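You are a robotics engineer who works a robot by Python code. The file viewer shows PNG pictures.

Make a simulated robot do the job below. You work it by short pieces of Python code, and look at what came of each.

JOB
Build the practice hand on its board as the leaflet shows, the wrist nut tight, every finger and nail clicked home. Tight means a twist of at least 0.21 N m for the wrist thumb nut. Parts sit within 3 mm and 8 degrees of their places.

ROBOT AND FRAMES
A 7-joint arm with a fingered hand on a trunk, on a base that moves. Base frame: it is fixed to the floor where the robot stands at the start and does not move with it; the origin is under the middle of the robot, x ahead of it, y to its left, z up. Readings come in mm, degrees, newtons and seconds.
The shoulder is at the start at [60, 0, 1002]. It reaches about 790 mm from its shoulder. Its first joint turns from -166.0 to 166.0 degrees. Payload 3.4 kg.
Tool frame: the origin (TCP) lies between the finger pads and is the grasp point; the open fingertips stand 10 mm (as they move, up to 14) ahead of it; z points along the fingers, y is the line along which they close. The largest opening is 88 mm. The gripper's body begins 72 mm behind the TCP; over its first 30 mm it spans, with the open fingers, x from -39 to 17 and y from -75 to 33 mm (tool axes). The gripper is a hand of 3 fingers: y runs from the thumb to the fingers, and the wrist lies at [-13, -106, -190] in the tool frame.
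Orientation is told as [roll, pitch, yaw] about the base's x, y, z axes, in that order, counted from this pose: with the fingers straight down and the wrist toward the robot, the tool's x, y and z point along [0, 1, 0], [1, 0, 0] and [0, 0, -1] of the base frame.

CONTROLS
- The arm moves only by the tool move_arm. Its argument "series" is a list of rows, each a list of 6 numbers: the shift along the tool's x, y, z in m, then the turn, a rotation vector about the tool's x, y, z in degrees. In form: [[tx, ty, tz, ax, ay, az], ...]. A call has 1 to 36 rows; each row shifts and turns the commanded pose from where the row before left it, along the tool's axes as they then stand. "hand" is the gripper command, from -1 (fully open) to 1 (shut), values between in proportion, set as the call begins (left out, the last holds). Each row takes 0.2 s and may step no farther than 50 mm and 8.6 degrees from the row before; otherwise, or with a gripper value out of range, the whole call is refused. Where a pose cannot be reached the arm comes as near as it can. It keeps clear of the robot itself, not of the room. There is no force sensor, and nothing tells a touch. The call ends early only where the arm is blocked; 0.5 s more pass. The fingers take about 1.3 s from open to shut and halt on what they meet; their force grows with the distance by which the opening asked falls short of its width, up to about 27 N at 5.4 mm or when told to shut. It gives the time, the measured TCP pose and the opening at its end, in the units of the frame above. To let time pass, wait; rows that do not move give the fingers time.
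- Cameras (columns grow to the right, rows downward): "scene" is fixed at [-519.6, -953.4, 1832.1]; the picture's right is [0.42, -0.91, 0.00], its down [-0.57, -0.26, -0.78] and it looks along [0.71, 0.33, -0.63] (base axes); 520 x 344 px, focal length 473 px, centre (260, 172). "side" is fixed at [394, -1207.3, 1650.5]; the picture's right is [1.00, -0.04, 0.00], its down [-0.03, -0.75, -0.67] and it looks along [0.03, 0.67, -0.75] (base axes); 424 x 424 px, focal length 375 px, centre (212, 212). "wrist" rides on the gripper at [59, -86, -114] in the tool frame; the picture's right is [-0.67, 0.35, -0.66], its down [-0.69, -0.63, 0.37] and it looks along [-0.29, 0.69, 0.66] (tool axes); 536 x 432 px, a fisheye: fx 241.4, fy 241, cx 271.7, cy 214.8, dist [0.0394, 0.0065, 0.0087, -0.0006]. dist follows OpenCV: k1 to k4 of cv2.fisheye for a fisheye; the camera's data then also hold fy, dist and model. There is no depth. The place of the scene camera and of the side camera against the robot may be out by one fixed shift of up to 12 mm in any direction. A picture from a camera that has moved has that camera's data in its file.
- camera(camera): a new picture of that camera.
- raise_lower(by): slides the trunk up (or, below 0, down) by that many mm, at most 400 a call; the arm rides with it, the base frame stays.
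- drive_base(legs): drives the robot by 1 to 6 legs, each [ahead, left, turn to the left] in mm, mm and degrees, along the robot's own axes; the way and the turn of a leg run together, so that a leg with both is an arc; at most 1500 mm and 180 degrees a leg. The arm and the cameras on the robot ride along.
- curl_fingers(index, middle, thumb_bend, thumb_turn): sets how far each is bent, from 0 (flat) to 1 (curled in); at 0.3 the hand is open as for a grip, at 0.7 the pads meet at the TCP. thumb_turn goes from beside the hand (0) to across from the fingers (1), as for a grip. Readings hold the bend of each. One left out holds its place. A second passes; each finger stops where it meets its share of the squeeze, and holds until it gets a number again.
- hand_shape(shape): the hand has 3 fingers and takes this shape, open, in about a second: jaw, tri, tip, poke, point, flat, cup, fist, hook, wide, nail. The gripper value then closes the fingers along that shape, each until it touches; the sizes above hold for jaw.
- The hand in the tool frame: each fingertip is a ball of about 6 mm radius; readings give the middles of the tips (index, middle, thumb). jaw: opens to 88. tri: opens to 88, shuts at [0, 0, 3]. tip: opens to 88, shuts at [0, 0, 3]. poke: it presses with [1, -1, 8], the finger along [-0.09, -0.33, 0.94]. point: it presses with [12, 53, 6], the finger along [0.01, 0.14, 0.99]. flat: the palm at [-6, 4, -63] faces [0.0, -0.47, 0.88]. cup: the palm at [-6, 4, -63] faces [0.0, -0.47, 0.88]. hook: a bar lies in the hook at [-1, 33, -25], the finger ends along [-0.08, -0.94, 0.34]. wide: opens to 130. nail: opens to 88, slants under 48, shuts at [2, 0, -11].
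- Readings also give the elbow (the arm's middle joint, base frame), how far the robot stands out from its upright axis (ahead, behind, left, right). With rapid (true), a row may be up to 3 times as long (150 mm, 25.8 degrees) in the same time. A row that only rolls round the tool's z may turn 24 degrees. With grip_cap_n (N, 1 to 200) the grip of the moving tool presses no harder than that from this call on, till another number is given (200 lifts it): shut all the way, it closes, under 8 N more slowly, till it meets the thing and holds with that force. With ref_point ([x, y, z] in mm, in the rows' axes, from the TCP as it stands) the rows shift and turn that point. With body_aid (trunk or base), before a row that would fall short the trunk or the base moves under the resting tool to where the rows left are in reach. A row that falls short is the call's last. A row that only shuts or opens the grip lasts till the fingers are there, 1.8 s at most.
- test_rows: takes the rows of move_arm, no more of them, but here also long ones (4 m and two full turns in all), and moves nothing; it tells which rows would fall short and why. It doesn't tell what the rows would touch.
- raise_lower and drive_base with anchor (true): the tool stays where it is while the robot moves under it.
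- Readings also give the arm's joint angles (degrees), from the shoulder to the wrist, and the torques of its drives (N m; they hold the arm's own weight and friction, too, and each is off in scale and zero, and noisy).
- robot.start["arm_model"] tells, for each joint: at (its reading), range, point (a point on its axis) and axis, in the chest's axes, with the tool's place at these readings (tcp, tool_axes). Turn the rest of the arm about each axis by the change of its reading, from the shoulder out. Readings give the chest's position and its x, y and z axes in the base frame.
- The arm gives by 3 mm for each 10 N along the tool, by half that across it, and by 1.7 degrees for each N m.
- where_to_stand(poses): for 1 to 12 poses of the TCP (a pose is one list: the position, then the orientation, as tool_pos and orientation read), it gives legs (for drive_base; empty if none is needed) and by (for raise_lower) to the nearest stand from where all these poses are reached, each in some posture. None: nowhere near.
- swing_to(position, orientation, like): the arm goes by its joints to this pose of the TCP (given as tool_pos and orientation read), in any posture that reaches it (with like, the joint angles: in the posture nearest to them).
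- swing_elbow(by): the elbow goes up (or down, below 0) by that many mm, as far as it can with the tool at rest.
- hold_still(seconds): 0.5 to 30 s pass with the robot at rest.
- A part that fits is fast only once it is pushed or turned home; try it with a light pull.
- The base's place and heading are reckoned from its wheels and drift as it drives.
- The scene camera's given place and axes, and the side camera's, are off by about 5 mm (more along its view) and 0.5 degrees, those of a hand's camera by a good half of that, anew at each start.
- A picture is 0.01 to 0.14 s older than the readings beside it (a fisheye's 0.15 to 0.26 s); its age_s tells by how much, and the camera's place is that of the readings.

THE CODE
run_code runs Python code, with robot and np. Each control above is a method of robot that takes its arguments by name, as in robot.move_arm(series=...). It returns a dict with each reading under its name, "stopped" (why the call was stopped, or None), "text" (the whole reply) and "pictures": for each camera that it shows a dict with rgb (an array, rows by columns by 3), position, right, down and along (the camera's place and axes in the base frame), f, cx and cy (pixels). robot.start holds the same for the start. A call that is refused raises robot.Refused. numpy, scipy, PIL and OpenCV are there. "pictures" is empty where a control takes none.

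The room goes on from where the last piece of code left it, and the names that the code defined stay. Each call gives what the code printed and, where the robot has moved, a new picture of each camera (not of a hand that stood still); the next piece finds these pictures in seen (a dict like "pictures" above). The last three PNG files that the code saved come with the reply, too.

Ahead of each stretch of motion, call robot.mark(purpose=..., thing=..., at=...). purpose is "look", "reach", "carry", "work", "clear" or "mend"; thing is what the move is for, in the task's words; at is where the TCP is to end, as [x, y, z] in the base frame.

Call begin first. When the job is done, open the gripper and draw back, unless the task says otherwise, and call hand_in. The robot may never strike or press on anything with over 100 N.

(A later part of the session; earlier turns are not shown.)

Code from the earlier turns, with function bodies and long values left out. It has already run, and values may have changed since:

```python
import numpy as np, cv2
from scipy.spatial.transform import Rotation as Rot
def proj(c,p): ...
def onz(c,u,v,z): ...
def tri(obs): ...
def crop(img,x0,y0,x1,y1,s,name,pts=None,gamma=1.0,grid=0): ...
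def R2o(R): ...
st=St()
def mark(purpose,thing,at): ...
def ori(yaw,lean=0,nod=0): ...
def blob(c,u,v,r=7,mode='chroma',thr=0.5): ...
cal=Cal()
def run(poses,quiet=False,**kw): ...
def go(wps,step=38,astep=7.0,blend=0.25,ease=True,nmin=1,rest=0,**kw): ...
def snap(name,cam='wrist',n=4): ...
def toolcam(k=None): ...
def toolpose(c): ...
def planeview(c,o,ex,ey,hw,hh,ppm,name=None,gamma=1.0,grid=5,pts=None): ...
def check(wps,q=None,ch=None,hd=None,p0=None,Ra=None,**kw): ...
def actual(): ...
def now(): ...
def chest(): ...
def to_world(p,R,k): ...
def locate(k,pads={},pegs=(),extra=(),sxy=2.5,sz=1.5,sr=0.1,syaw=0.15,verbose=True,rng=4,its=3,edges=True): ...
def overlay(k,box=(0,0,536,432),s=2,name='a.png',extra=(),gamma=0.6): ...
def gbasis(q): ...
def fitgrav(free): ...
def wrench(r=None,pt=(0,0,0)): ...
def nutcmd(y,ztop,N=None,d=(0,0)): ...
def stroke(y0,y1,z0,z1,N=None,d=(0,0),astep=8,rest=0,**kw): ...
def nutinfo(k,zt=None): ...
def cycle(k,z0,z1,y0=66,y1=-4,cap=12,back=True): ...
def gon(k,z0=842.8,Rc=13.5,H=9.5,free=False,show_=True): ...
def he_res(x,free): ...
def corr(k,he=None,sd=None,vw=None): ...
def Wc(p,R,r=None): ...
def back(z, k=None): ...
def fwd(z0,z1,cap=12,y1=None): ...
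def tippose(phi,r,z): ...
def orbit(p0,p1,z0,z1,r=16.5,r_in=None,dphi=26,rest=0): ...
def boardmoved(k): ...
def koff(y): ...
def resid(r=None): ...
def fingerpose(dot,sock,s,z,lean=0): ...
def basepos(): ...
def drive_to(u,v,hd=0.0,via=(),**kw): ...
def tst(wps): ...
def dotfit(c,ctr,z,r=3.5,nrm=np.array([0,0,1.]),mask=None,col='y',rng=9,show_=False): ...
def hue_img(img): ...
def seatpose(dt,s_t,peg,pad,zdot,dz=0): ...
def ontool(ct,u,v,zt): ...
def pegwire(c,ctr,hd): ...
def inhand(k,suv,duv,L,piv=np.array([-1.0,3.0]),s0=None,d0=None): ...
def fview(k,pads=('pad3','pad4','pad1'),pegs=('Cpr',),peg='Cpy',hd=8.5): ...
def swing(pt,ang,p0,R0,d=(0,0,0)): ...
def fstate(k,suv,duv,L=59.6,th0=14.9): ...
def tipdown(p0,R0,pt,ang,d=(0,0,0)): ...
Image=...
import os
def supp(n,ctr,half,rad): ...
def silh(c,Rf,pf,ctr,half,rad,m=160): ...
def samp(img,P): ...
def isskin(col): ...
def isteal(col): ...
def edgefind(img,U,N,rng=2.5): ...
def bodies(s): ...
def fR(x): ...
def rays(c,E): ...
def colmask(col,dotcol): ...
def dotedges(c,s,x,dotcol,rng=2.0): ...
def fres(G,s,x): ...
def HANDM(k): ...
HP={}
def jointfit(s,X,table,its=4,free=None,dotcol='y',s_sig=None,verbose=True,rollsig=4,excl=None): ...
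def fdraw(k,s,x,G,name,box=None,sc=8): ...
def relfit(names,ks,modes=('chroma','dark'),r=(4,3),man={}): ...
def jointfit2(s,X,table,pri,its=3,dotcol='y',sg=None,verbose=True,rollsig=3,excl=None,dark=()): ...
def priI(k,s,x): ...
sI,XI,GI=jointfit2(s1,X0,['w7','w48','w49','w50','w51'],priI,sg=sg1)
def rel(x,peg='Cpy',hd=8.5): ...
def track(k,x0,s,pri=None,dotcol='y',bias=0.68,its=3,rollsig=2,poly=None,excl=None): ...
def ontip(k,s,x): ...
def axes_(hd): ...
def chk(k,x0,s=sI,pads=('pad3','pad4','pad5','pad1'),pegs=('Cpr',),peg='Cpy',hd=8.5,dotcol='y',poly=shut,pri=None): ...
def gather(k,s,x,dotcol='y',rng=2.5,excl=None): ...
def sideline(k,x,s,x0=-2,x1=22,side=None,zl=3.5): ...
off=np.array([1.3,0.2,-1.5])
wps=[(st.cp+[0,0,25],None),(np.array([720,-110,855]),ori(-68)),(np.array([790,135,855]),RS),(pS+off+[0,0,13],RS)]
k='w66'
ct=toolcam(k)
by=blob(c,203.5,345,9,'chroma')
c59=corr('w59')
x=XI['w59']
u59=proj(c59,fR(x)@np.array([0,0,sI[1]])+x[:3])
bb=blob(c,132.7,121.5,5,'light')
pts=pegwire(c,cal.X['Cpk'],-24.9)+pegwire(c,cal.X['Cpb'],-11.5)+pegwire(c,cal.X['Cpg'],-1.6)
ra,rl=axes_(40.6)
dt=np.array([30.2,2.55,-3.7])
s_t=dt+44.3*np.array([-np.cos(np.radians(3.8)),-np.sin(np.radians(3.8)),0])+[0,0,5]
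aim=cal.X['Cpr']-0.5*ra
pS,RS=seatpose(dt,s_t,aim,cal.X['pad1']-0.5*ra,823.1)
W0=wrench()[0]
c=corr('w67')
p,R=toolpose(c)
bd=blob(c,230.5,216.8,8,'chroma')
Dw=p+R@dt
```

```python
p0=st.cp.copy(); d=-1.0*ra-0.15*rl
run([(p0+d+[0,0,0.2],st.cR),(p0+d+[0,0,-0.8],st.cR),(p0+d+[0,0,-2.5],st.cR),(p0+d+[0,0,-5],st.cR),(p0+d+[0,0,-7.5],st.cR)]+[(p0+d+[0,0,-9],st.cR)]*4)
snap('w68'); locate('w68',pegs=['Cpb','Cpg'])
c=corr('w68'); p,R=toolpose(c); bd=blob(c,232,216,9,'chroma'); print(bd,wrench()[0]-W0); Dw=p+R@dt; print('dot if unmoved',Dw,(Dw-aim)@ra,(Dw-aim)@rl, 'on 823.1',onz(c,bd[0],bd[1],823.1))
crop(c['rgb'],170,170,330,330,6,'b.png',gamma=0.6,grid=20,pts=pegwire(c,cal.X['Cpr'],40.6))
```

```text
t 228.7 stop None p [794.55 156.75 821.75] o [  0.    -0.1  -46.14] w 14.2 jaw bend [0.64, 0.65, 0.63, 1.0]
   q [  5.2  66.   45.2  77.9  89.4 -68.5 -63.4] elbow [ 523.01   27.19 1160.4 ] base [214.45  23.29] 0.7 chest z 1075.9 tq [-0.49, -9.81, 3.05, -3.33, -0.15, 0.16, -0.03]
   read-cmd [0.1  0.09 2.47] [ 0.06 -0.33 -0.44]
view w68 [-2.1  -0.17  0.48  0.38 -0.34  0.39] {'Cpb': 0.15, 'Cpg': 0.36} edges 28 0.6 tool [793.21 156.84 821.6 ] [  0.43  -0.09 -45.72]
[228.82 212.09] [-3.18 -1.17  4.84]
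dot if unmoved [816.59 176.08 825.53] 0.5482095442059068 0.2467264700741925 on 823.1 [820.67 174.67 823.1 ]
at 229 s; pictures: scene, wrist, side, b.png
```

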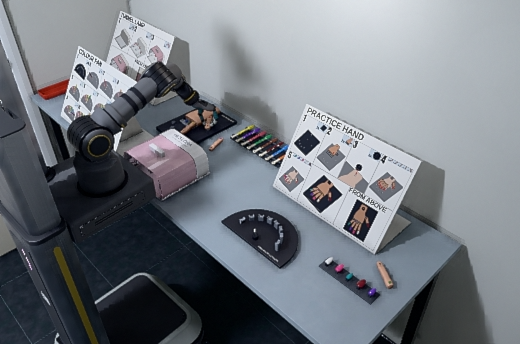

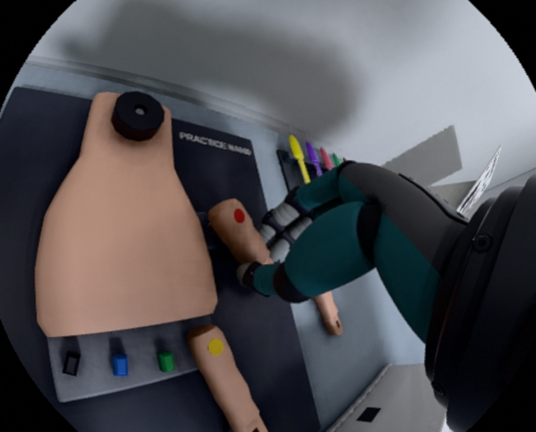

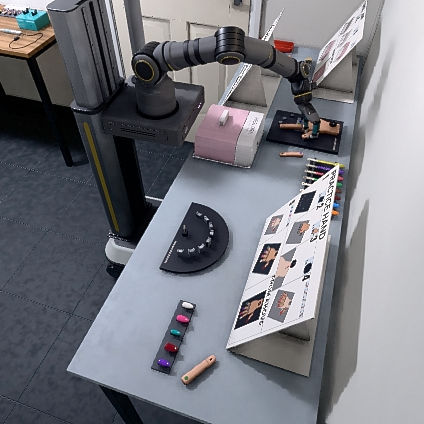

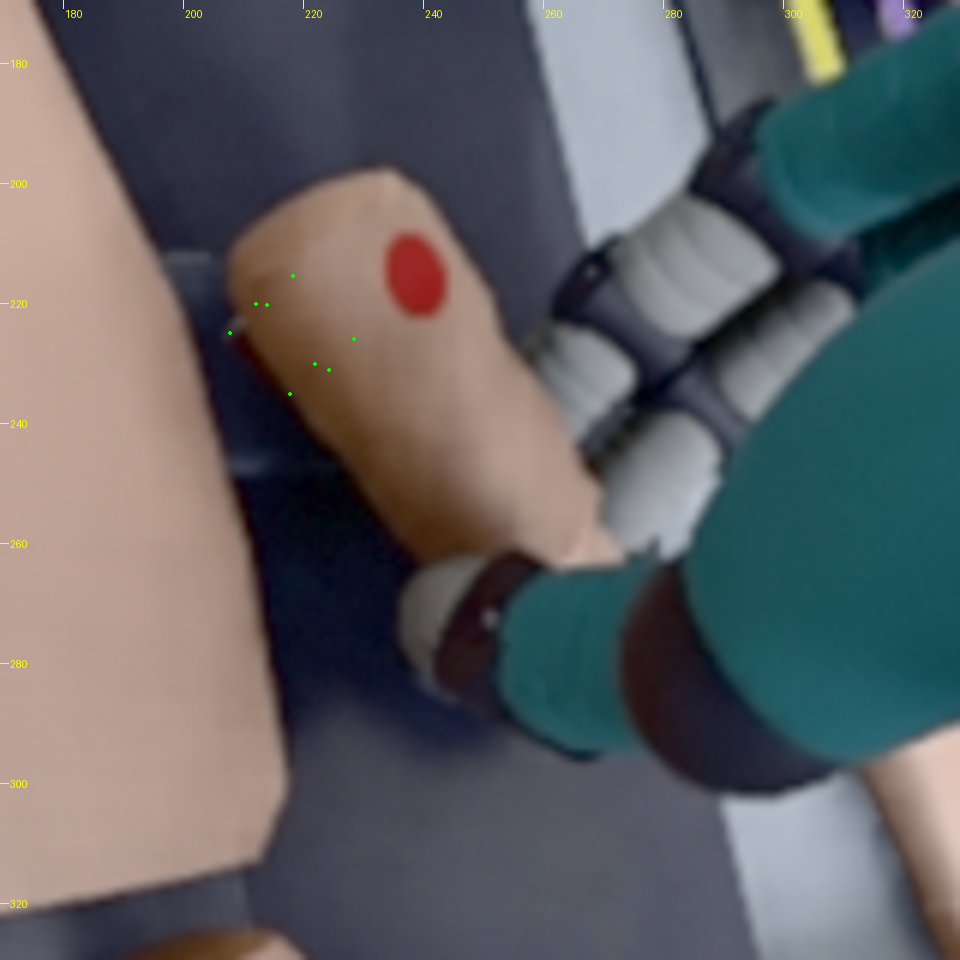

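```python
ZT=781.7
thp=[[(234,268),(242,259),(262,259),(285,255),(320,270),(325,292),(296,305),(270,297),(238,288)],[(254,230),(260,220),(275,222),(295,245),(285,262),(272,256),(268,246),(262,238)]]
for k in ['w65','w66','w67','w68']: HP[k]=thp
sT1=np.array([44.3,16.6,10,10,6.7,6.7,5.9,11.5,11.2,8.7,9.3,7.6,1.4,3.95])
XT0={k:np.array([670.8,-152.6,ZT,14.5,0,0]) for k in ['w7','w48','w49','w50','w51','w64']}
sT,XT,GT=jointfit2(sT1,XT0,list(XT0),None,dotcol='r',sg=np.array([0.3,0.3,2,1,1.5,1.5,1.5,0.5,2,1,2,2,2,0.1]))
def ingrip(gx,gt,sig=(0.4,0.5,0.4)):
    def f(k,s,x):
        p,R=toolpose(corr(k)); g=R.T@(fR(x)@np.array([gx,0,8.])+x[:3]-p); return (g-gt)/np.array(sig)
    return f
def ontable(k,s,x): return [(x[2]-ZT)/0.2,x[4]/0.3]
x,G=track('w65',np.array([672.2,-153.4,ZT,11.2,0,0]),sT,ontable,dotcol='r',bias=0,rollsig=20); print('w65',x.round(2)); XT['w65']=x
p,R=toolpose(corr('w65')); gt=R.T@(fR(x)@np.array([30,0,8.])+x[:3]-p); print(gt)
Rrel=R.T@fR(x); prel=R.T@(x[:3]-p)
def xfrom(Rf,pf):
    a=Rot.from_matrix(Rf).as_euler('ZYX',degrees=True); return np.r_[pf,(a[0]+360)%360-180,a[1],a[2]]
for k in ['w66','w67','w68']:
    p,R=toolpose(corr(k)); x0=xfrom(R@Rrel,p+R@prel)
    if k=='w68': x0+= np.array([0.5,0.5,5.5,0,10,-8])
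    x,G=track(k,x0,sT,ingrip(30,gt),dotcol='r',bias=0.6,rollsig=20,its=4); XT[k]=x; print(k,x.round(2),rel(x,'Cpr',40.6),'tip z',(fR(x)@np.array([47,0,0])+x[:3])[2].round(2))
    fdraw(k,sT,x,G,{'w66':'a.png','w67':'c.png','w68':'b.png'}[k],box=(195,190,275,270),sc=11)
```

```text
{'L': 44.0, 'T': 16.9, 'e': 10.0, 'w': 10.1, 'rx': 6.7, 'ry': 6.8, 'rz': 5.9, 'Ts': 10.8, 'e2': 11.3, 'w2': 8.6, 'sx': 9.3, 'sy': 7.7, 'sz': 1.4, 'rd': 3.9} bias -0.0
w7 [ 670.69 -152.64  781.69   14.58    0.01   -0.  ] sd [0.15 0.14 0.2  0.23 0.1  0.2 ] rms 0.46
w48 [ 671.37 -152.67  781.64   14.36    0.      0.02] sd [0.09 0.15 0.19 0.2  0.1  0.2 ] rms 0.43
w49 [ 670.7  -152.89  781.71   14.01    0.      0.  ] sd [0.09 0.15 0.18 0.2  0.1  0.2 ] rms 0.42
w50 [ 670.62 -152.97  781.71   13.74    0.01    0.  ] sd [0.08 0.17 0.16 0.23 0.1  0.19] rms 0.51
w51 [ 670.63 -153.05  781.79   13.74   -0.     -0.01] sd [0.08 0.18 0.17 0.24 0.1  0.19] rms 0.53
w64 [ 670.82 -152.42  781.68   14.92   -0.      0.01] sd [0.1  0.18 0.2  0.35 0.1  0.2 ] rms 0.44
w65 [ 672.12 -153.17  781.69    9.72   -0.07    0.38]
[-0.12 -0.62  4.67]
w66 [816.57 174.4  818.17  38.61  -0.79   1.33] [-1.06 -1.02 11.17 -1.99 -0.79  1.33] tip z 818.81
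w67 [817.22 175.98 815.41  38.49  -0.75   1.06] [ 0.46 -0.24  8.41 -2.11 -0.75  1.06] tip z 816.02
w68 [817.55 176.54 814.72  38.28  10.65  -1.06] [ 1.08 -0.03  7.72 -2.32 10.65 -1.06] tip z 806.03
at 229 s; pictures: a.png, c.png, b.png
```

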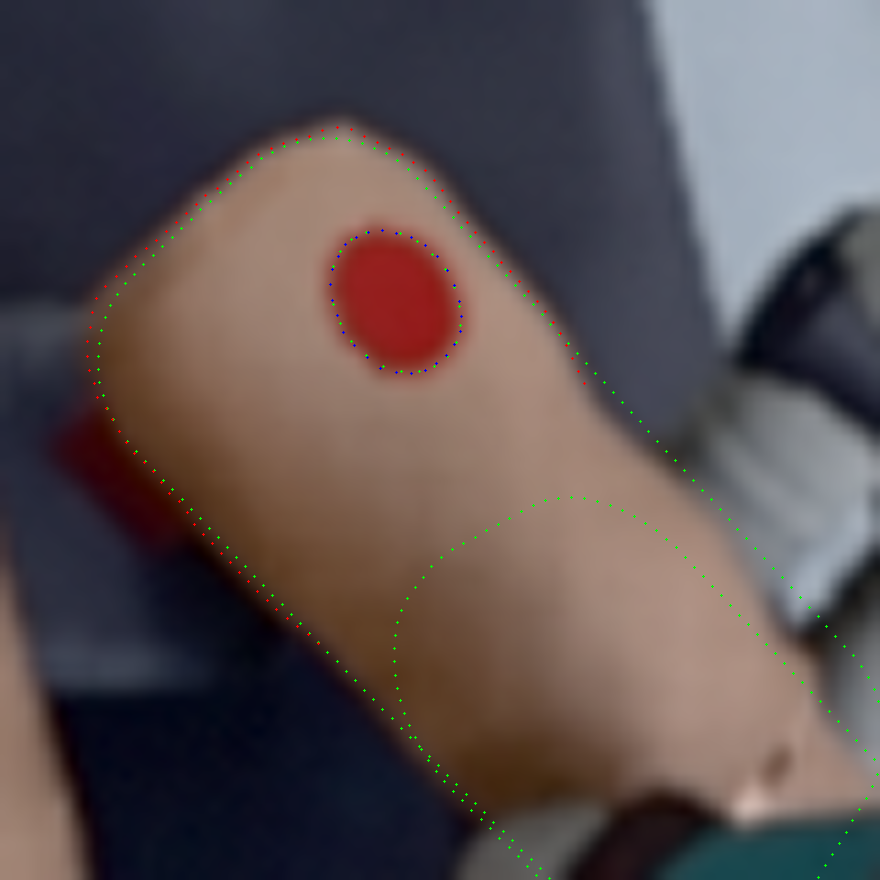

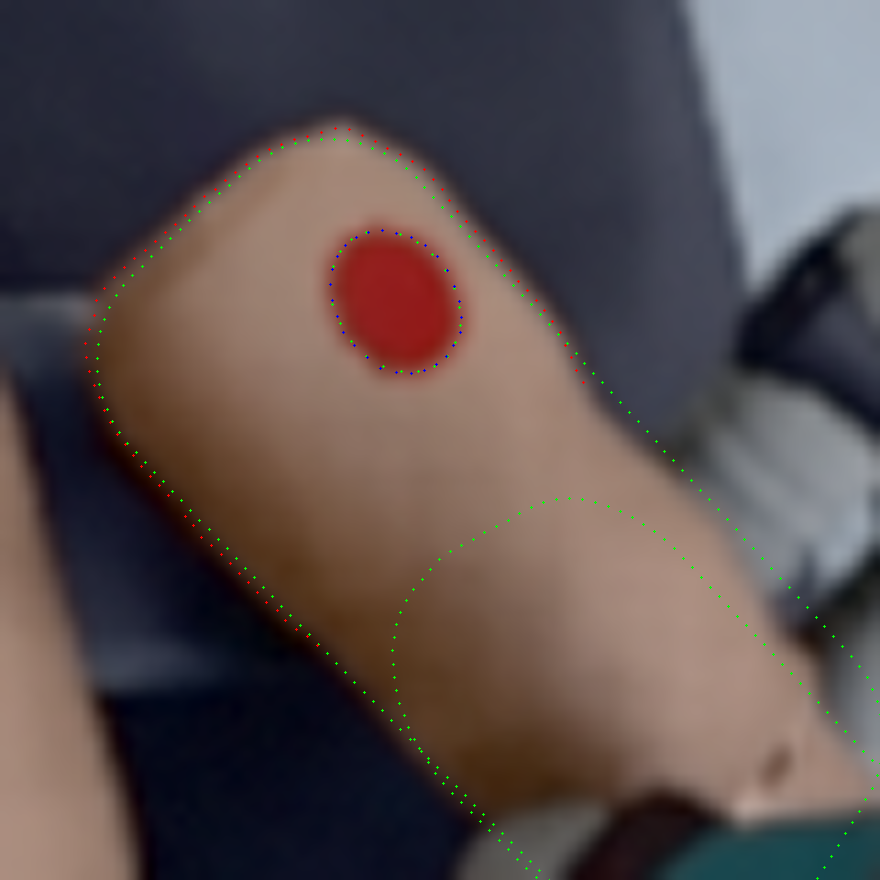

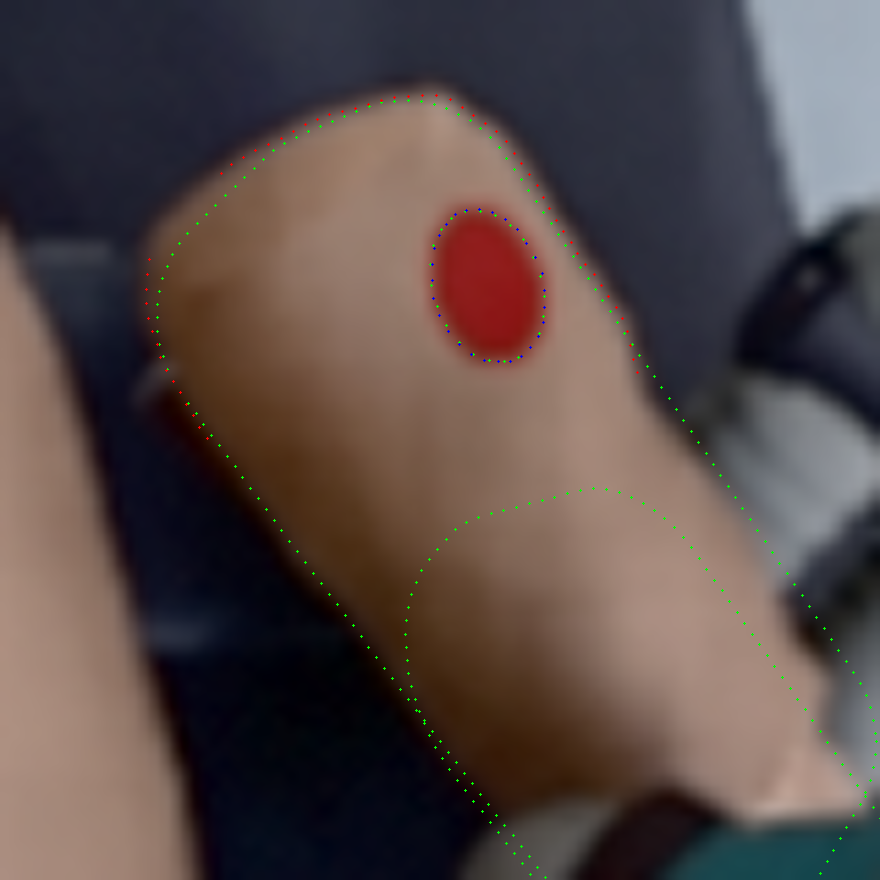

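```python
x=XT['w68']; p,R=toolpose(corr('w68'))
P2,R2=st.cp.copy(),st.cR.copy()
pv=P2+(fR(x)@np.array([47,0,0])+x[:3]-p)
mark('work','thumb',st.cp)
w=[tipdown(P2,R2,pv,-1.0,-2.2*ra+[0,0,0.3]),tipdown(P2,R2,pv,-5.0,-2.2*ra+[0,0,0.3])]
print([a[0]-P2 for a in w],R2o(w[-1][1]))
go(w,step=0.8,astep=1.4,nmin=5,rest=3)
snap('w69'); locate('w69',pegs=['Cpb','Cpg']); print(wrench()[0]-W0)
HP['w69']=thp
best=None
for dz in (0,-3,-6):
    x0=XT['w68']+np.r_[-1.2*ra[:2],dz,0,dz*1.2,0]
    try:
        x,G=track('w69',x0,sT,ingrip(30,gt),dotcol='r',bias=0.6,rollsig=5,its=4); sc=len(G['De'])+sum(len(b[1]) for b in G['b']); print(dz,sc,rel(x,'Cpr',40.6),(fR(x)@np.array([47,0,0])+x[:3])[2].round(2))
        if best is None or sc>best[0]: best=(sc,x,G)
    except Exception as e: print(e)
XT['w69']=best[1]; fdraw('w69',sT,best[1],best[2],'b.png',box=(195,190,275,270),sc=11)
```

```text
[array([-1.48, -1.24,  0.04]), array([-0.74, -0.52, -1.05])] [ -5.28   0.08 -45.7 ]
t 230.8 stop None p [794.3  156.56 821.25] o [ -5.1   -0.1  -45.94] w 14.7 jaw bend [0.64, 0.65, 0.63, 1.0]
   q [  2.4  68.4  44.9  71.9  91.8 -72.8 -69.9] elbow [ 523.61   39.69 1150.3 ] base [214.45  23.29] 0.7 chest z 1075.9 tq [-0.05, -8.95, 2.21, -2.53, 0.12, -0.17, -0.08]
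   read-cmd [0.59 0.41 3.01] [-0.01 -0.26 -0.24]
view w69 [-2.2  -0.3   0.42  0.44 -0.31  0.36] {'Cpb': 0.24, 'Cpg': 0.25} edges 28 0.51 tool [793.12 156.82 821.24] [ -4.61  -0.   -45.36]
[-1.08  0.25  6.42]
0 82 [ 0.52 -0.41  7.19 -3.3  10.48 -1.15] 805.64
-3 82 [ 0.53 -0.16  7.31 -1.53 10.41 -1.28] 805.82
-6 28 [ 0.16  0.21  3.28 -2.31  3.12 -1.49] 807.72
at 231 s; pictures: scene, wrist, side, b.png
```

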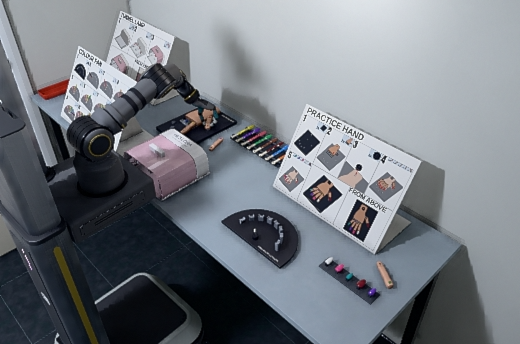

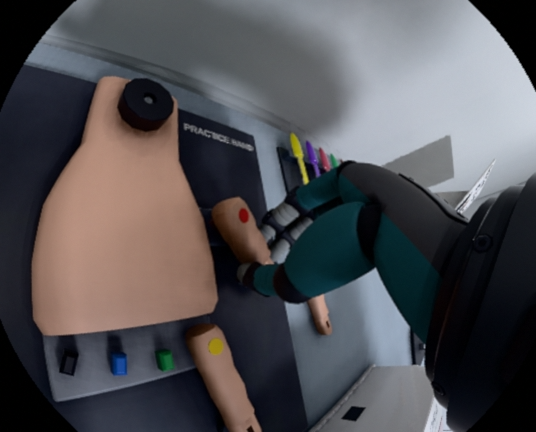

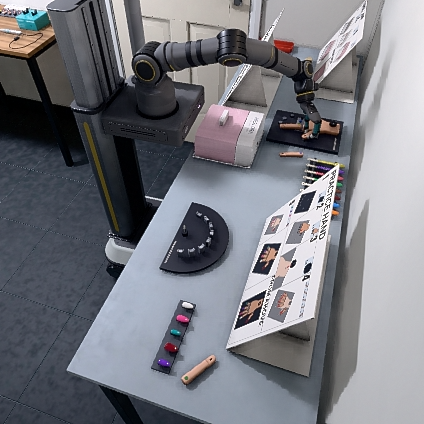

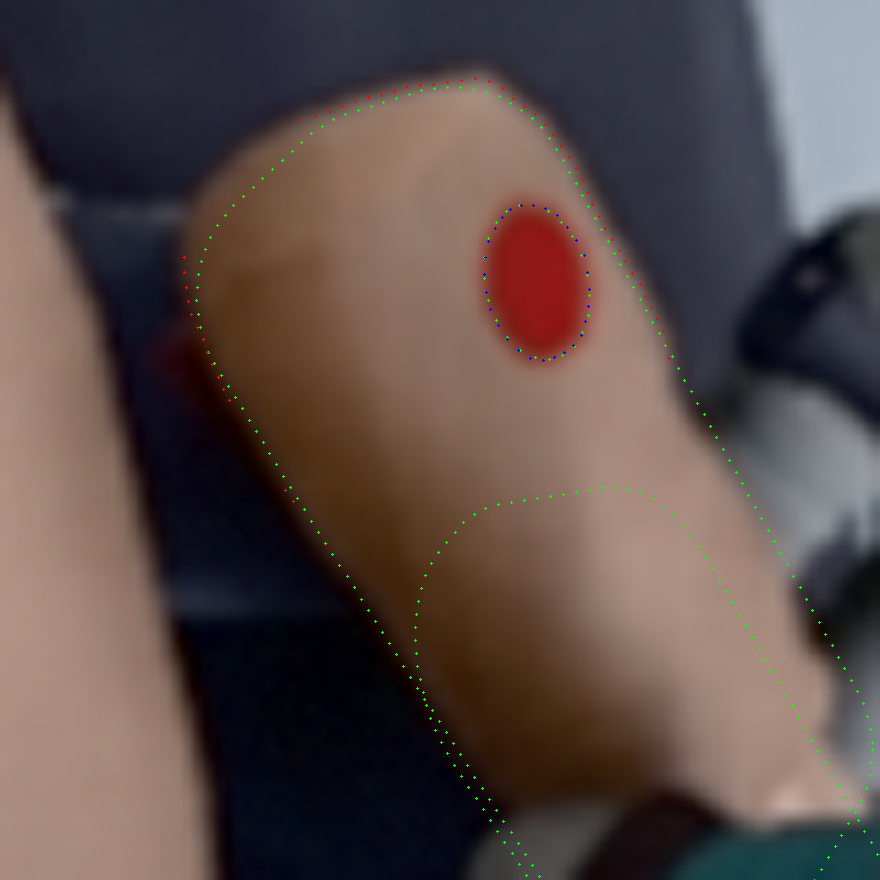

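```python
P2,R2=st.cp.copy(),st.cR.copy()
w=[tipdown(P2,R2,pv,-0.01,-2.3*ra+0.2*rl+[0,0,0.0])]
go(w,step=0.8,nmin=3,rest=3)
def tstep(k,xprev,dzs=(0,-3,-6,-7.5),peg='Cpr',hd=40.6,ax_=ra,s=None,pri=None,dotcol='r',poly=None,Ltip=47,box=(195,190,275,270),da=-0.8):
    s=sT if s is None else s; HP[k]=poly or thp; best=None
    for dz in dzs:
        x0=xprev+np.r_[da*ax_[:2],dz,0,np.degrees(dz/Ltip),0]
        try:
            x,G=track(k,x0,s,pri or ingrip(30,gt),dotcol=dotcol,bias=0.6,rollsig=5,its=4); sc=len(G['De'])+sum(len(b[1]) for b in G['b']); print(dz,sc,rel(x,peg,hd),(fR(x)@np.array([Ltip,0,0])+x[:3])[2].round(2))
            if best is None or sc>best[0]: best=(sc,x,G)
        except Exception as e: print(e)
    fdraw(k,s,best[1],best[2],'b.png',box=box,sc=11 if box else 8); return best[1]
snap('w70'); locate('w70',pegs=['Cpb','Cpg']); print(wrench()[0]-W0)
XT['w70']=tstep('w70',XT['w69'])
```

```text
t 232.5 stop None p [792.55 154.88 820.85] o [ -5.3   -0.1  -45.64] w 14.7 jaw bend [0.64, 0.65, 0.63, 1.0]
   q [  2.8  68.   44.9  72.9  91.8 -72.7 -69.5] elbow [ 526.93   39.9  1150.8 ] base [214.55  23.32] 0.7 chest z 1075.9 tq [0.36, -10.23, 2.7, -2.48, 0.21, -0.88, -0.13]
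   read-cmd [0.72 0.08 2.62] [-0.14 -0.12  0.06]
view w70 [-2.2  -0.27 -0.07  0.36 -0.31  0.49] {'Cpb': 0.35, 'Cpg': 0.3} edges 27 0.5 tool [791.55 155.37 820.17] [ -4.78   0.01 -45.24]
[2.72 1.63 1.89]
0 78 [-1.07  0.42  3.37 -2.6   5.65 -1.72] 805.74
-3 79 [-1.03  0.11  3.26 -3.88  5.93 -1.21] 805.41
-6 78 [-1.09  0.29  3.34 -2.79  5.63 -1.42] 805.73
-7.5 78 [-1.08  0.33  3.35 -2.73  5.64 -1.5 ] 805.73
at 233 s; pictures: scene, wrist, side, b.png
```

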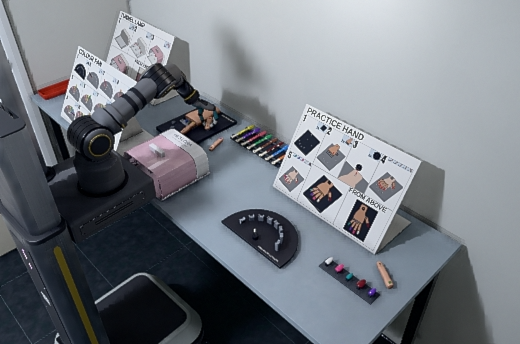

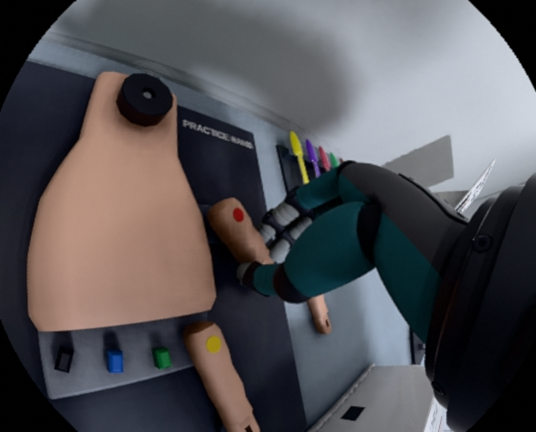

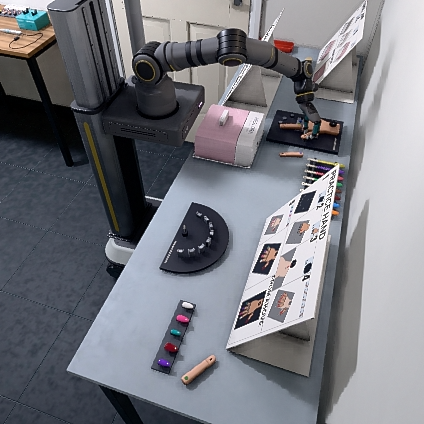

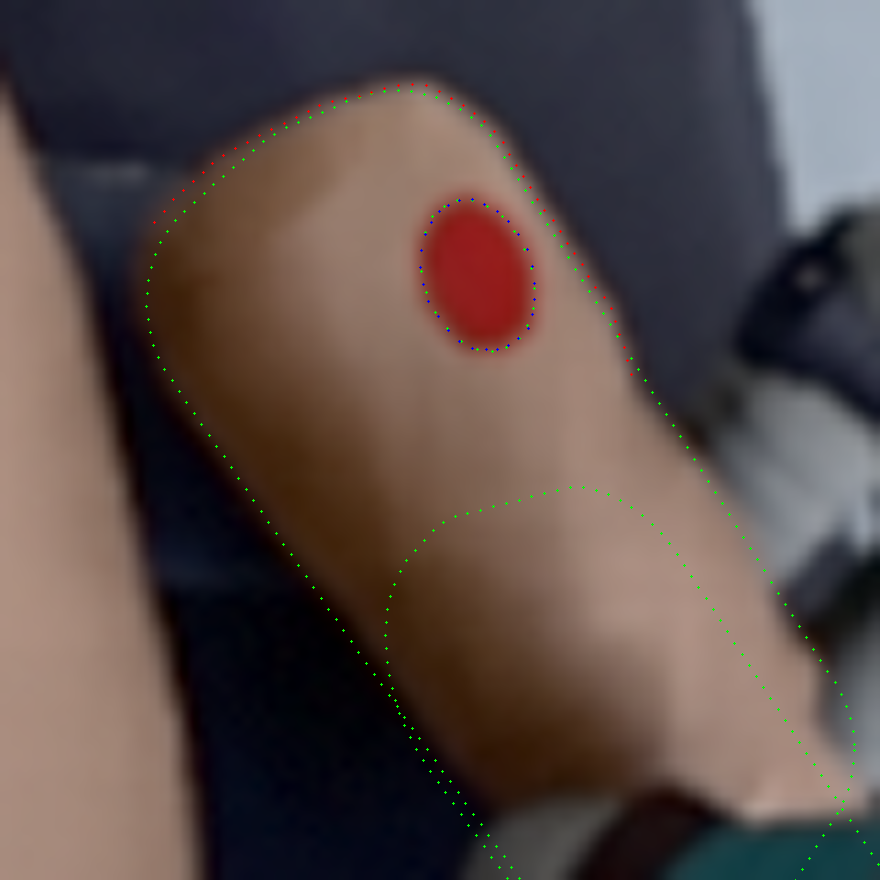

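```python
def hdcheck(k,x,s,ref,hd):
    xs,ys,sg=sideline(k,x,s,x1=24); d=ys-ref; pf=np.polyfit(xs,d,1)
    # tip displaced toward the camera side (finger frame y*sg); finger frame +y = right of heading
    print(k,sg,pf.round(3),'heading err',round(x[3]-hd+sg*np.degrees(pf[0]),2),np.round(d[::3],1))
ref=sideline('w64',np.r_[XT['w64'][:3],14.5,0,0],sT,x1=24)[1]
hdcheck('w65',XT['w65'],sT,ref,14.5)
for k in ['w66','w67','w68','w69','w70']: hdcheck(k,XT[k],sT,ref,40.6)
a_=[]
for k,x in [('w64',np.r_[XT['w64'][:3],14.5,0,0]),('w67',XT['w67']),('w70',XT['w70'])]:
    Rf=fR(x); planeview(corr(k),Rf@np.array([20,0,13])+x[:3],Rf[:,1],-Rf[:,0],18,32,10,'t.png',gamma=0.6,grid=5); a_.append(np.array(Image.open('t.png').convert('RGB')))
Image.fromarray(np.hstack(a_)).save('a.png'); os.remove('t.png')
```

```text
w65 -1.0 [0.01 0.18] heading err -5.28 [0.2 0.1 0.3 0.2 0.3 0.4 0.2 0.4 0.4]
w66 -1.0 [0.04 0.3 ] heading err -4.4 [-0.   0.3  0.6  0.6  0.7  0.9  0.9  1.2  1.1]
w67 -1.0 [0.03 0.42] heading err -3.83 [0.3 0.4 0.6 0.6 0.9 0.7 0.9 1.1 1.1]
w68 -1.0 [0.02 0.37] heading err -3.51 [0.3 0.2 0.3 0.6 0.6 0.7 0.7 0.8 0.8]
w69 -1.0 [0.   0.55] heading err -3.32 [0.5 0.4 0.7 0.6 0.6 0.6 0.5 0.6 0.4]
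w70 -1.0 [-0.03  0.41] heading err -2.26 [ 0.4  0.2  0.2  0.3  0.2  0.1 -0.  -0.  -0.3]
at 233 s; pictures: a.png
```

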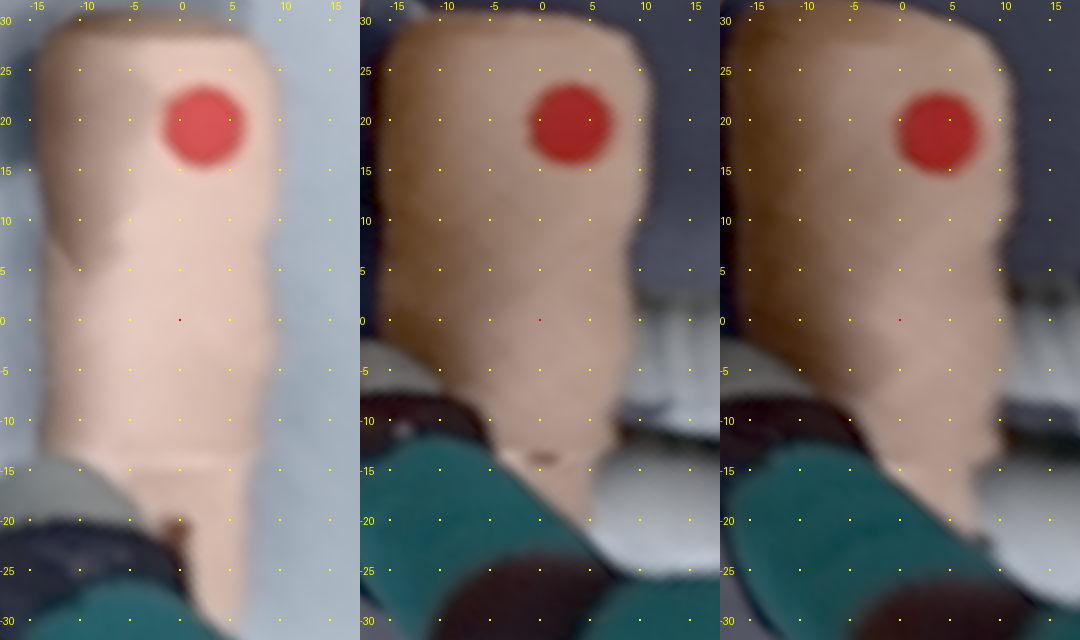

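```python
P2,R2=st.cp.copy(),st.cR.copy(); p,R=toolpose(corr('w70'))
pv=P2+(fR(XT['w70'])@np.array([47,0,0])+XT['w70'][:3]-p); pg=P2+(cal.X['Cpr']-p)
a=swing(pg,2.3,P2,R2,0.8*ra+[0,0,0.6]); w=[a,tipdown(a[0],a[1],pv,-4.0,-0.6*ra)]
print([a[0]-P2 for a in w],R2o(w[-1][1]))
go(w,step=0.8,astep=1.5,nmin=4,rest=3)
snap('w71'); locate('w71',pegs=['Cpb','Cpg']); print(wrench()[0]-W0)
XT['w71']=tstep('w71',XT['w70']+[0,0,0,3,0,0],dzs=(0,-3),da=0.5); hdcheck('w71',XT['w71'],sT,ref,40.6)
```

```text
[array([ 1.45, -0.47,  0.6 ]), array([ 1.7 , -0.11, -0.52])] [ -9.29   0.08 -43.4 ]
t 234.4 stop None p [793.72 154.87 819.65] o [ -9.2    0.   -43.54] w 14.7 jaw bend [0.64, 0.65, 0.63, 1.0]
   q [  0.8  69.9  44.4  68.6  92.5 -74.8 -75.4] elbow [ 525.69   50.38 1143.2 ] base [214.45  23.29] 0.7 chest z 1075.9 tq [0.51, -11.6, 2.68, -3.0, -0.22, -0.62, -0.04]
   read-cmd [0.19 0.18 1.94] [ 0.01 -0.13 -0.14]
view w71 [-2.04 -0.44 -0.04  0.35 -0.17  0.4 ] {'Cpb': 0.26, 'Cpg': 0.24} edges 27 0.5 tool [793.06 154.83 818.64] [ -8.82   0.08 -43.13]
[1.81 1.84 1.18]
0 73 [-1.65 -0.28 -1.28 -0.81 -0.43 -1.41] 806.08
-3 74 [-1.64 -0.81 -1.56 -3.05 -0.14 -0.56] 805.56
w71 -1.0 [-0.06  0.76] heading err 0.08 [ 1.8  0.3  0.4  0.2  0.2  0.1 -0.1 -0.2 -0.4]
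at 234 s; pictures: scene, wrist, side, b.png
```

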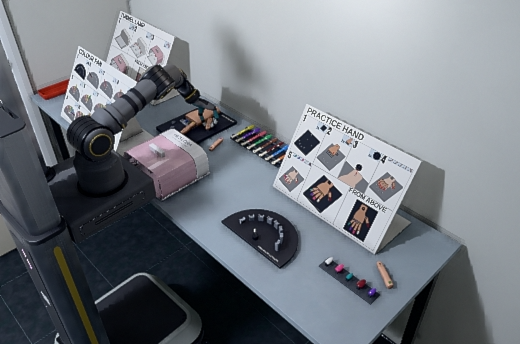

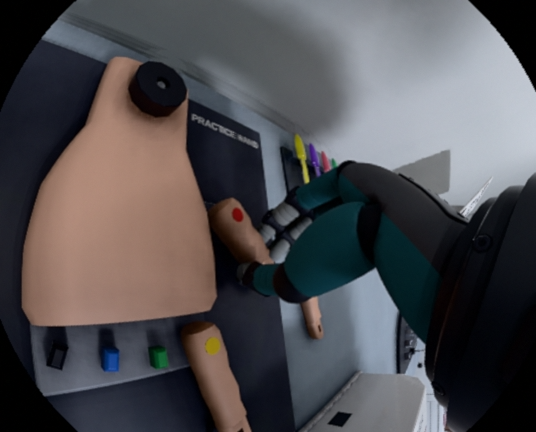

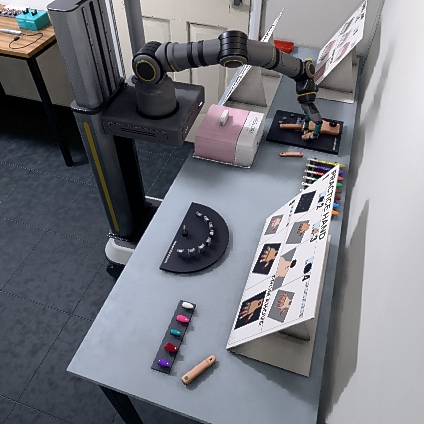

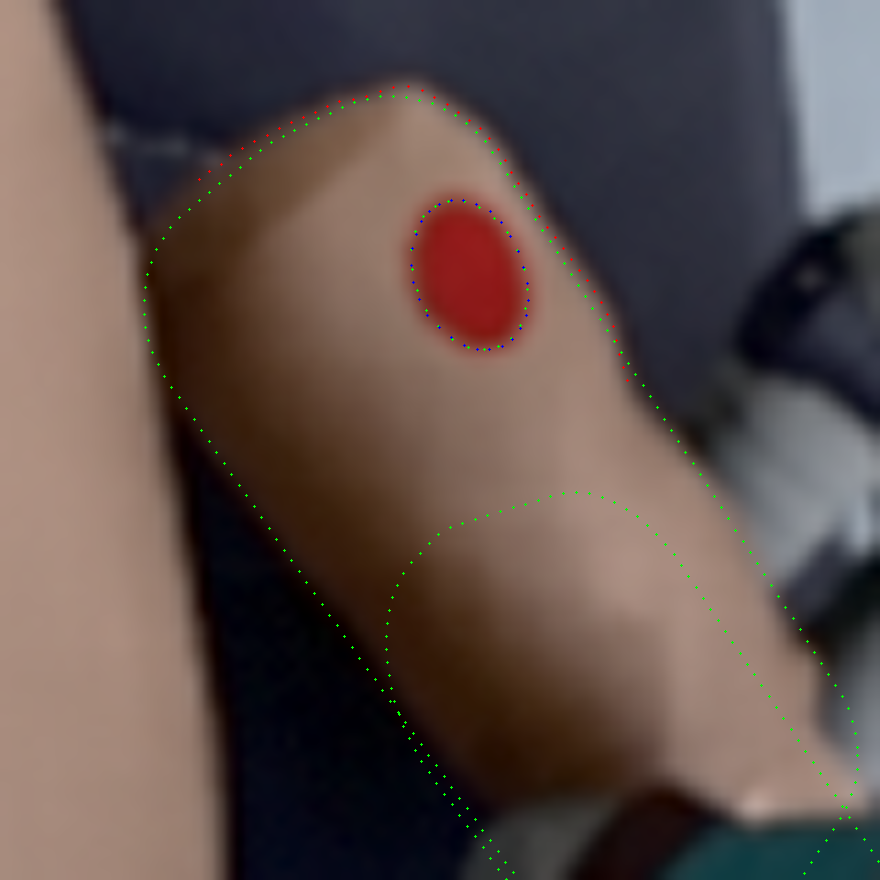

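```python
def pressfinger(kprev,dotxy,hd,psi,back,hopen,name,label,over=11.5,rise=16):
    a,l=axes_(hd); Rl=ori(psi)
    pt=np.r_[dotxy[:2],832.3]-back*a
    off=st.cp-toolpose(corr(kprev))[0]; off[2]=-0.8
    p=pt+off
    mark('clear',label,st.cp+[0,0,rise])
    go([(st.cp+[0,0,0.3],None)],nmin=2,hand=hopen,quiet=True)
    go([(st.cp+[0,0,rise-2],None),((st.cp*0.75+p*0.25)*[1,1,0]+[0,0,p[2]+10],Rl)],step=14,quiet=True)
    mark('work',label,p)
    P0=st.cp.copy(); n=max(3,int(np.linalg.norm((p-P0)[:2])/9)+1)
    ps=[(P0+(p+[0,0,7]-P0)*(0.5-0.5*np.cos(np.pi*(i+1)/n)),Rl) for i in range(n)]
    ps+=[(p+[0,0,z],Rl) for z in (3.5,0.5,-2.5,-5.5,-8.5,-over,-over,-over,-over)]
    run(ps,hand=1,grip_cap_n=27)
    snap(name); print(st.r['fingertips'],wrench()[0]-W0)
    return p
pP=pressfinger('w71',np.array([815.7,174.9]),40.6,-49.4,1.5,0.39,'w72','thumb')
locate('w72',pegs=['Cpb','Cpg'])
c=corr('w72'); crop(c['rgb'],170,170,350,350,5,'b.png',gamma=0.6,grid=20,pts=[proj(c,np.r_[cal.X['pad1'][:2],817.5]),proj(c,[815.9,175.2,823])])
```

```text
t 240.0 stop None p [816.91 170.02 830.95] o [  0.4   -0.5  -49.44] w 0.1 jaw bend [0.71, 0.72, 0.7, 1.0]
   q [ -0.3  70.3  44.9  65.   91.9 -72.3 -67.2] elbow [ 525.09   52.71 1142.  ] base [214.55  23.32] 0.7 chest z 1075.6 tq [-2.52, -0.38, 1.97, 2.26, 2.33, 1.02, -0.25]
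   read-cmd [ 1.88 -3.77 10.95] [-0.12 -0.63 -0.03]
[[5.3, -0.8, 3.0], [-10.9, -0.6, 2.2], [-1.7, 2.1, 1.2]] [ 1.14 -3.57 21.82]
view w72 [-1.97 -1.13  0.3   0.5  -0.15  0.36] {'Cpb': 0.23, 'Cpg': 0.29} edges 34 0.5 tool [815.85 171.03 831.31] [  0.76  -0.4  -49.18]
at 240 s; pictures: scene, wrist, side, b.png
```

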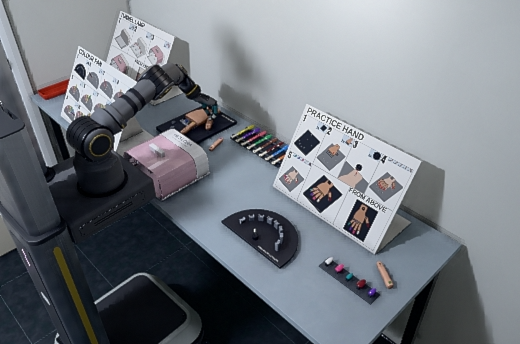

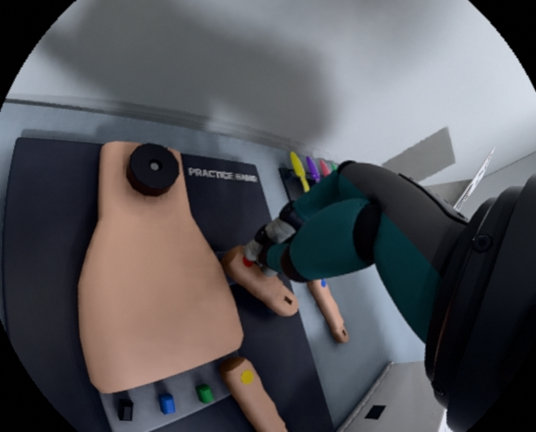

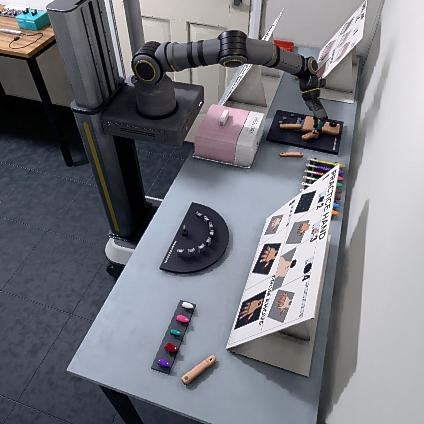

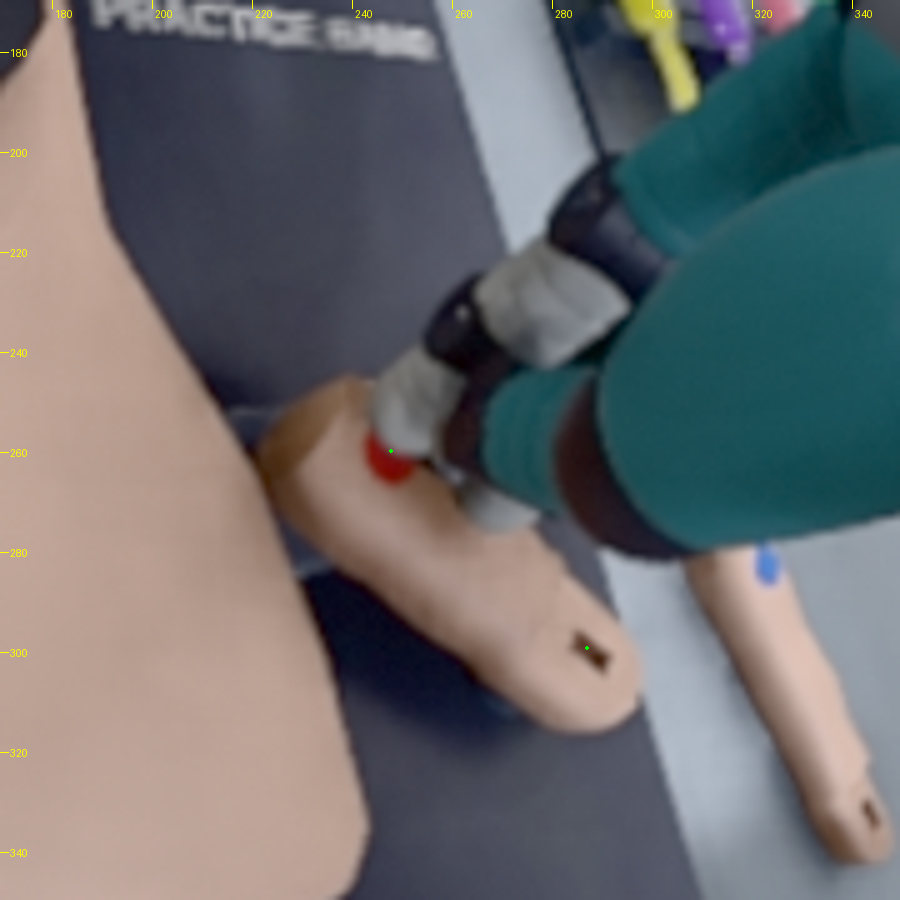

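```python
print(basepos(),chest())
c=corr('w72'); b=blob(c,287.5,300,6,'dark'); ST=onz(c,b[0],b[1],817.6); print('thumb socket',ST,cal.X['pad1'])
# ring finger from this and earlier views
bd=blob(c,323,282.5,5,'chroma'); bs=blob(c,343.5,332.3,4,'dark'); print('ring',onz(c,bd[0],bd[1],798.3),onz(c,bs[0],bs[1],793.2),cal.X['Ard'])
c=corr('w64'); crop(c['rgb'],340,105,400,170,14,'a.png',gamma=0.9,grid=10,pts=[proj(c,[638,-763,798]),proj(c,[675,-701,793])])
RM=ori(-31)
wps=[(st.cp+[0,0,45],None),(np.array([740,60,890]),ori(-40)),(np.array([661,-435,880]),RM)]
q=check(wps); tst(wps+[(np.array([661,-435,793]),RM)])
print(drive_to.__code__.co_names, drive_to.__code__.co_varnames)
```

```text
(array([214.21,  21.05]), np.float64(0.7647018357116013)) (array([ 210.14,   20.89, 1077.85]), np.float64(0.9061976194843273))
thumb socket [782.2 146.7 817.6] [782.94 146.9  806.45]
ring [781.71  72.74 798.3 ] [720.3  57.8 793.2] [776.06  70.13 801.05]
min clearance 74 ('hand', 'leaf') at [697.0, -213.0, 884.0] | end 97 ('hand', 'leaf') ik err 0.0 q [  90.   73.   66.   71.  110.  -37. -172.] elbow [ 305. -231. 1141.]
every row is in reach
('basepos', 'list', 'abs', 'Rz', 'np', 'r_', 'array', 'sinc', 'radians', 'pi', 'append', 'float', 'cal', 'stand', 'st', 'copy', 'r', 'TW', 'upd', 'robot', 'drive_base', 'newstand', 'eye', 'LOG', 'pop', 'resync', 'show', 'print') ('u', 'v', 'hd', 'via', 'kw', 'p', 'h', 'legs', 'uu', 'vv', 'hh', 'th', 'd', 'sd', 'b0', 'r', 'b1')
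at 240 s; pictures: scene, wrist, side, a.png
```

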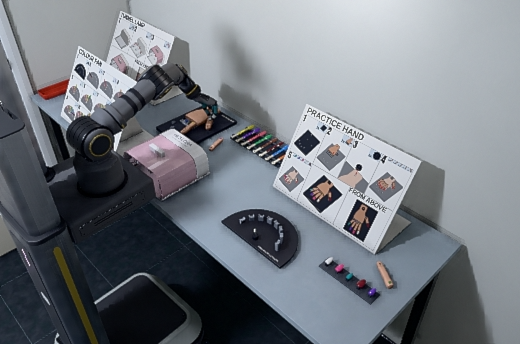

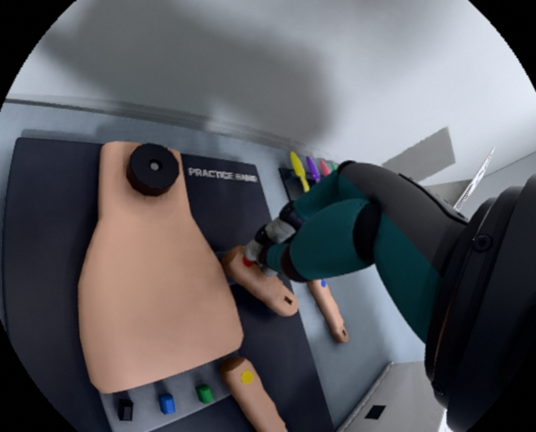

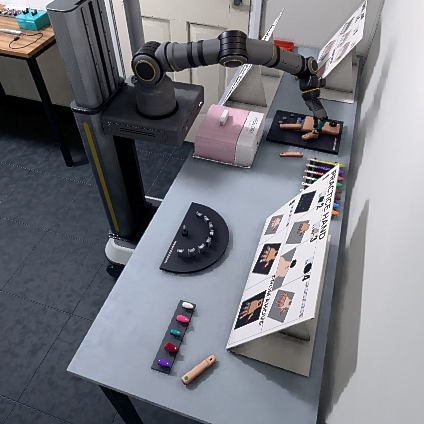

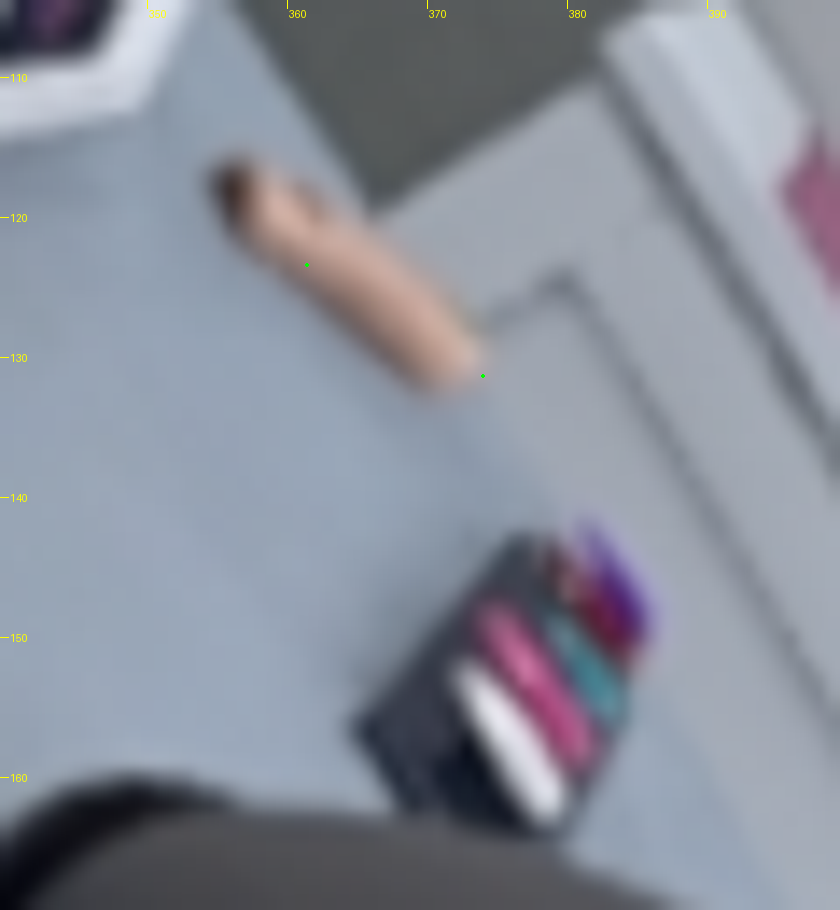

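```python
import io,contextlib
def qcheck(wps,**kw):
    f=io.StringIO()
    with contextlib.redirect_stdout(f): q=check(wps,**kw)
    return f.getvalue().strip(),q
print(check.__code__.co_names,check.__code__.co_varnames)
for vb in (-265,-330):
  E=np.array([661,-724-vb+21,880.])
  for mid in [(np.array([740,60,890]),ori(-40)),(np.array([700,40,890]),ori(-20)),(np.array([700,40,890]),ori(10)),(np.array([680,0,890]),ori(0)),(np.array([660,-20,900]),ori(-10)),(np.array([650,-100,900]),ori(-25)),(np.array([650,-100,880]),ori(-45))]:
    wps=[(st.cp+[0,0,45],None),mid,(E,RM),(E*[1,1,0]+[0,0,793],RM)]
    print(vb,mid[0],round(R2o(mid[1])[2]),qcheck(wps)[0][-95:])
print(robot.start['arm_model'].keys() if hasattr(robot.start['arm_model'],'keys') else '')
print([j['range'] for j in robot.start['arm_model']['joints']] if 'joints' in robot.start['arm_model'] else '')
```

```text
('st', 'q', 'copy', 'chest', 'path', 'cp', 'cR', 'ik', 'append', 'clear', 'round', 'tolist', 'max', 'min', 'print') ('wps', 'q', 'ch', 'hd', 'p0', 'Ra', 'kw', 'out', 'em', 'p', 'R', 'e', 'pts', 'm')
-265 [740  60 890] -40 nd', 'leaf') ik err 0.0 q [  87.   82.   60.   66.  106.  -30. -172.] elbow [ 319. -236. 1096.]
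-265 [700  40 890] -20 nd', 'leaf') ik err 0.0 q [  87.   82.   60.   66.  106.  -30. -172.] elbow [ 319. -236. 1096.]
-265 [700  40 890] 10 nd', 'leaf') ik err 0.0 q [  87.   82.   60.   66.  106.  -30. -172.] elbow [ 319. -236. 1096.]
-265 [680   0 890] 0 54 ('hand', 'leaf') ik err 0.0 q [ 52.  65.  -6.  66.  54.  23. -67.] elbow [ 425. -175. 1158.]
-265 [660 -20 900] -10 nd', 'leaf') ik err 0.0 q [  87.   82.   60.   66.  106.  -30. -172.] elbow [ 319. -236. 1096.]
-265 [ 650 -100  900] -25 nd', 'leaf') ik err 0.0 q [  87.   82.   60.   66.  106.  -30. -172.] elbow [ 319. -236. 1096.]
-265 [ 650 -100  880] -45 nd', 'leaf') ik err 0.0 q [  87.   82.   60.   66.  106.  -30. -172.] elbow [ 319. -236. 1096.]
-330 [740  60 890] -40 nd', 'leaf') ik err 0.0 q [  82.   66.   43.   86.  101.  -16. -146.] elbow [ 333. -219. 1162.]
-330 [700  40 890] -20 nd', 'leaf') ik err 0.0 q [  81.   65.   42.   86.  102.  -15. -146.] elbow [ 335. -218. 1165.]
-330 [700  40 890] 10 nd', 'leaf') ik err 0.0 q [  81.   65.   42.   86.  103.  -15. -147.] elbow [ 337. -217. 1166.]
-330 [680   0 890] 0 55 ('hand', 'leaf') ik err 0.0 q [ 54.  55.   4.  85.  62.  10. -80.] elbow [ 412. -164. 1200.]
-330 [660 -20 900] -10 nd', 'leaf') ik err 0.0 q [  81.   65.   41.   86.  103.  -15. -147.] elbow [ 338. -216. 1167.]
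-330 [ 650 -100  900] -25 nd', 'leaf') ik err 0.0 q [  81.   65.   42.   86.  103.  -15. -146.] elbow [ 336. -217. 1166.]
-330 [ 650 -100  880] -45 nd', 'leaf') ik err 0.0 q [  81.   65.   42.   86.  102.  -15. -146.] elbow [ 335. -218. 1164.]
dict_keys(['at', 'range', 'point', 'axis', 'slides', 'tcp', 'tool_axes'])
at 240 s; pictures: none, as the robot has not moved
```

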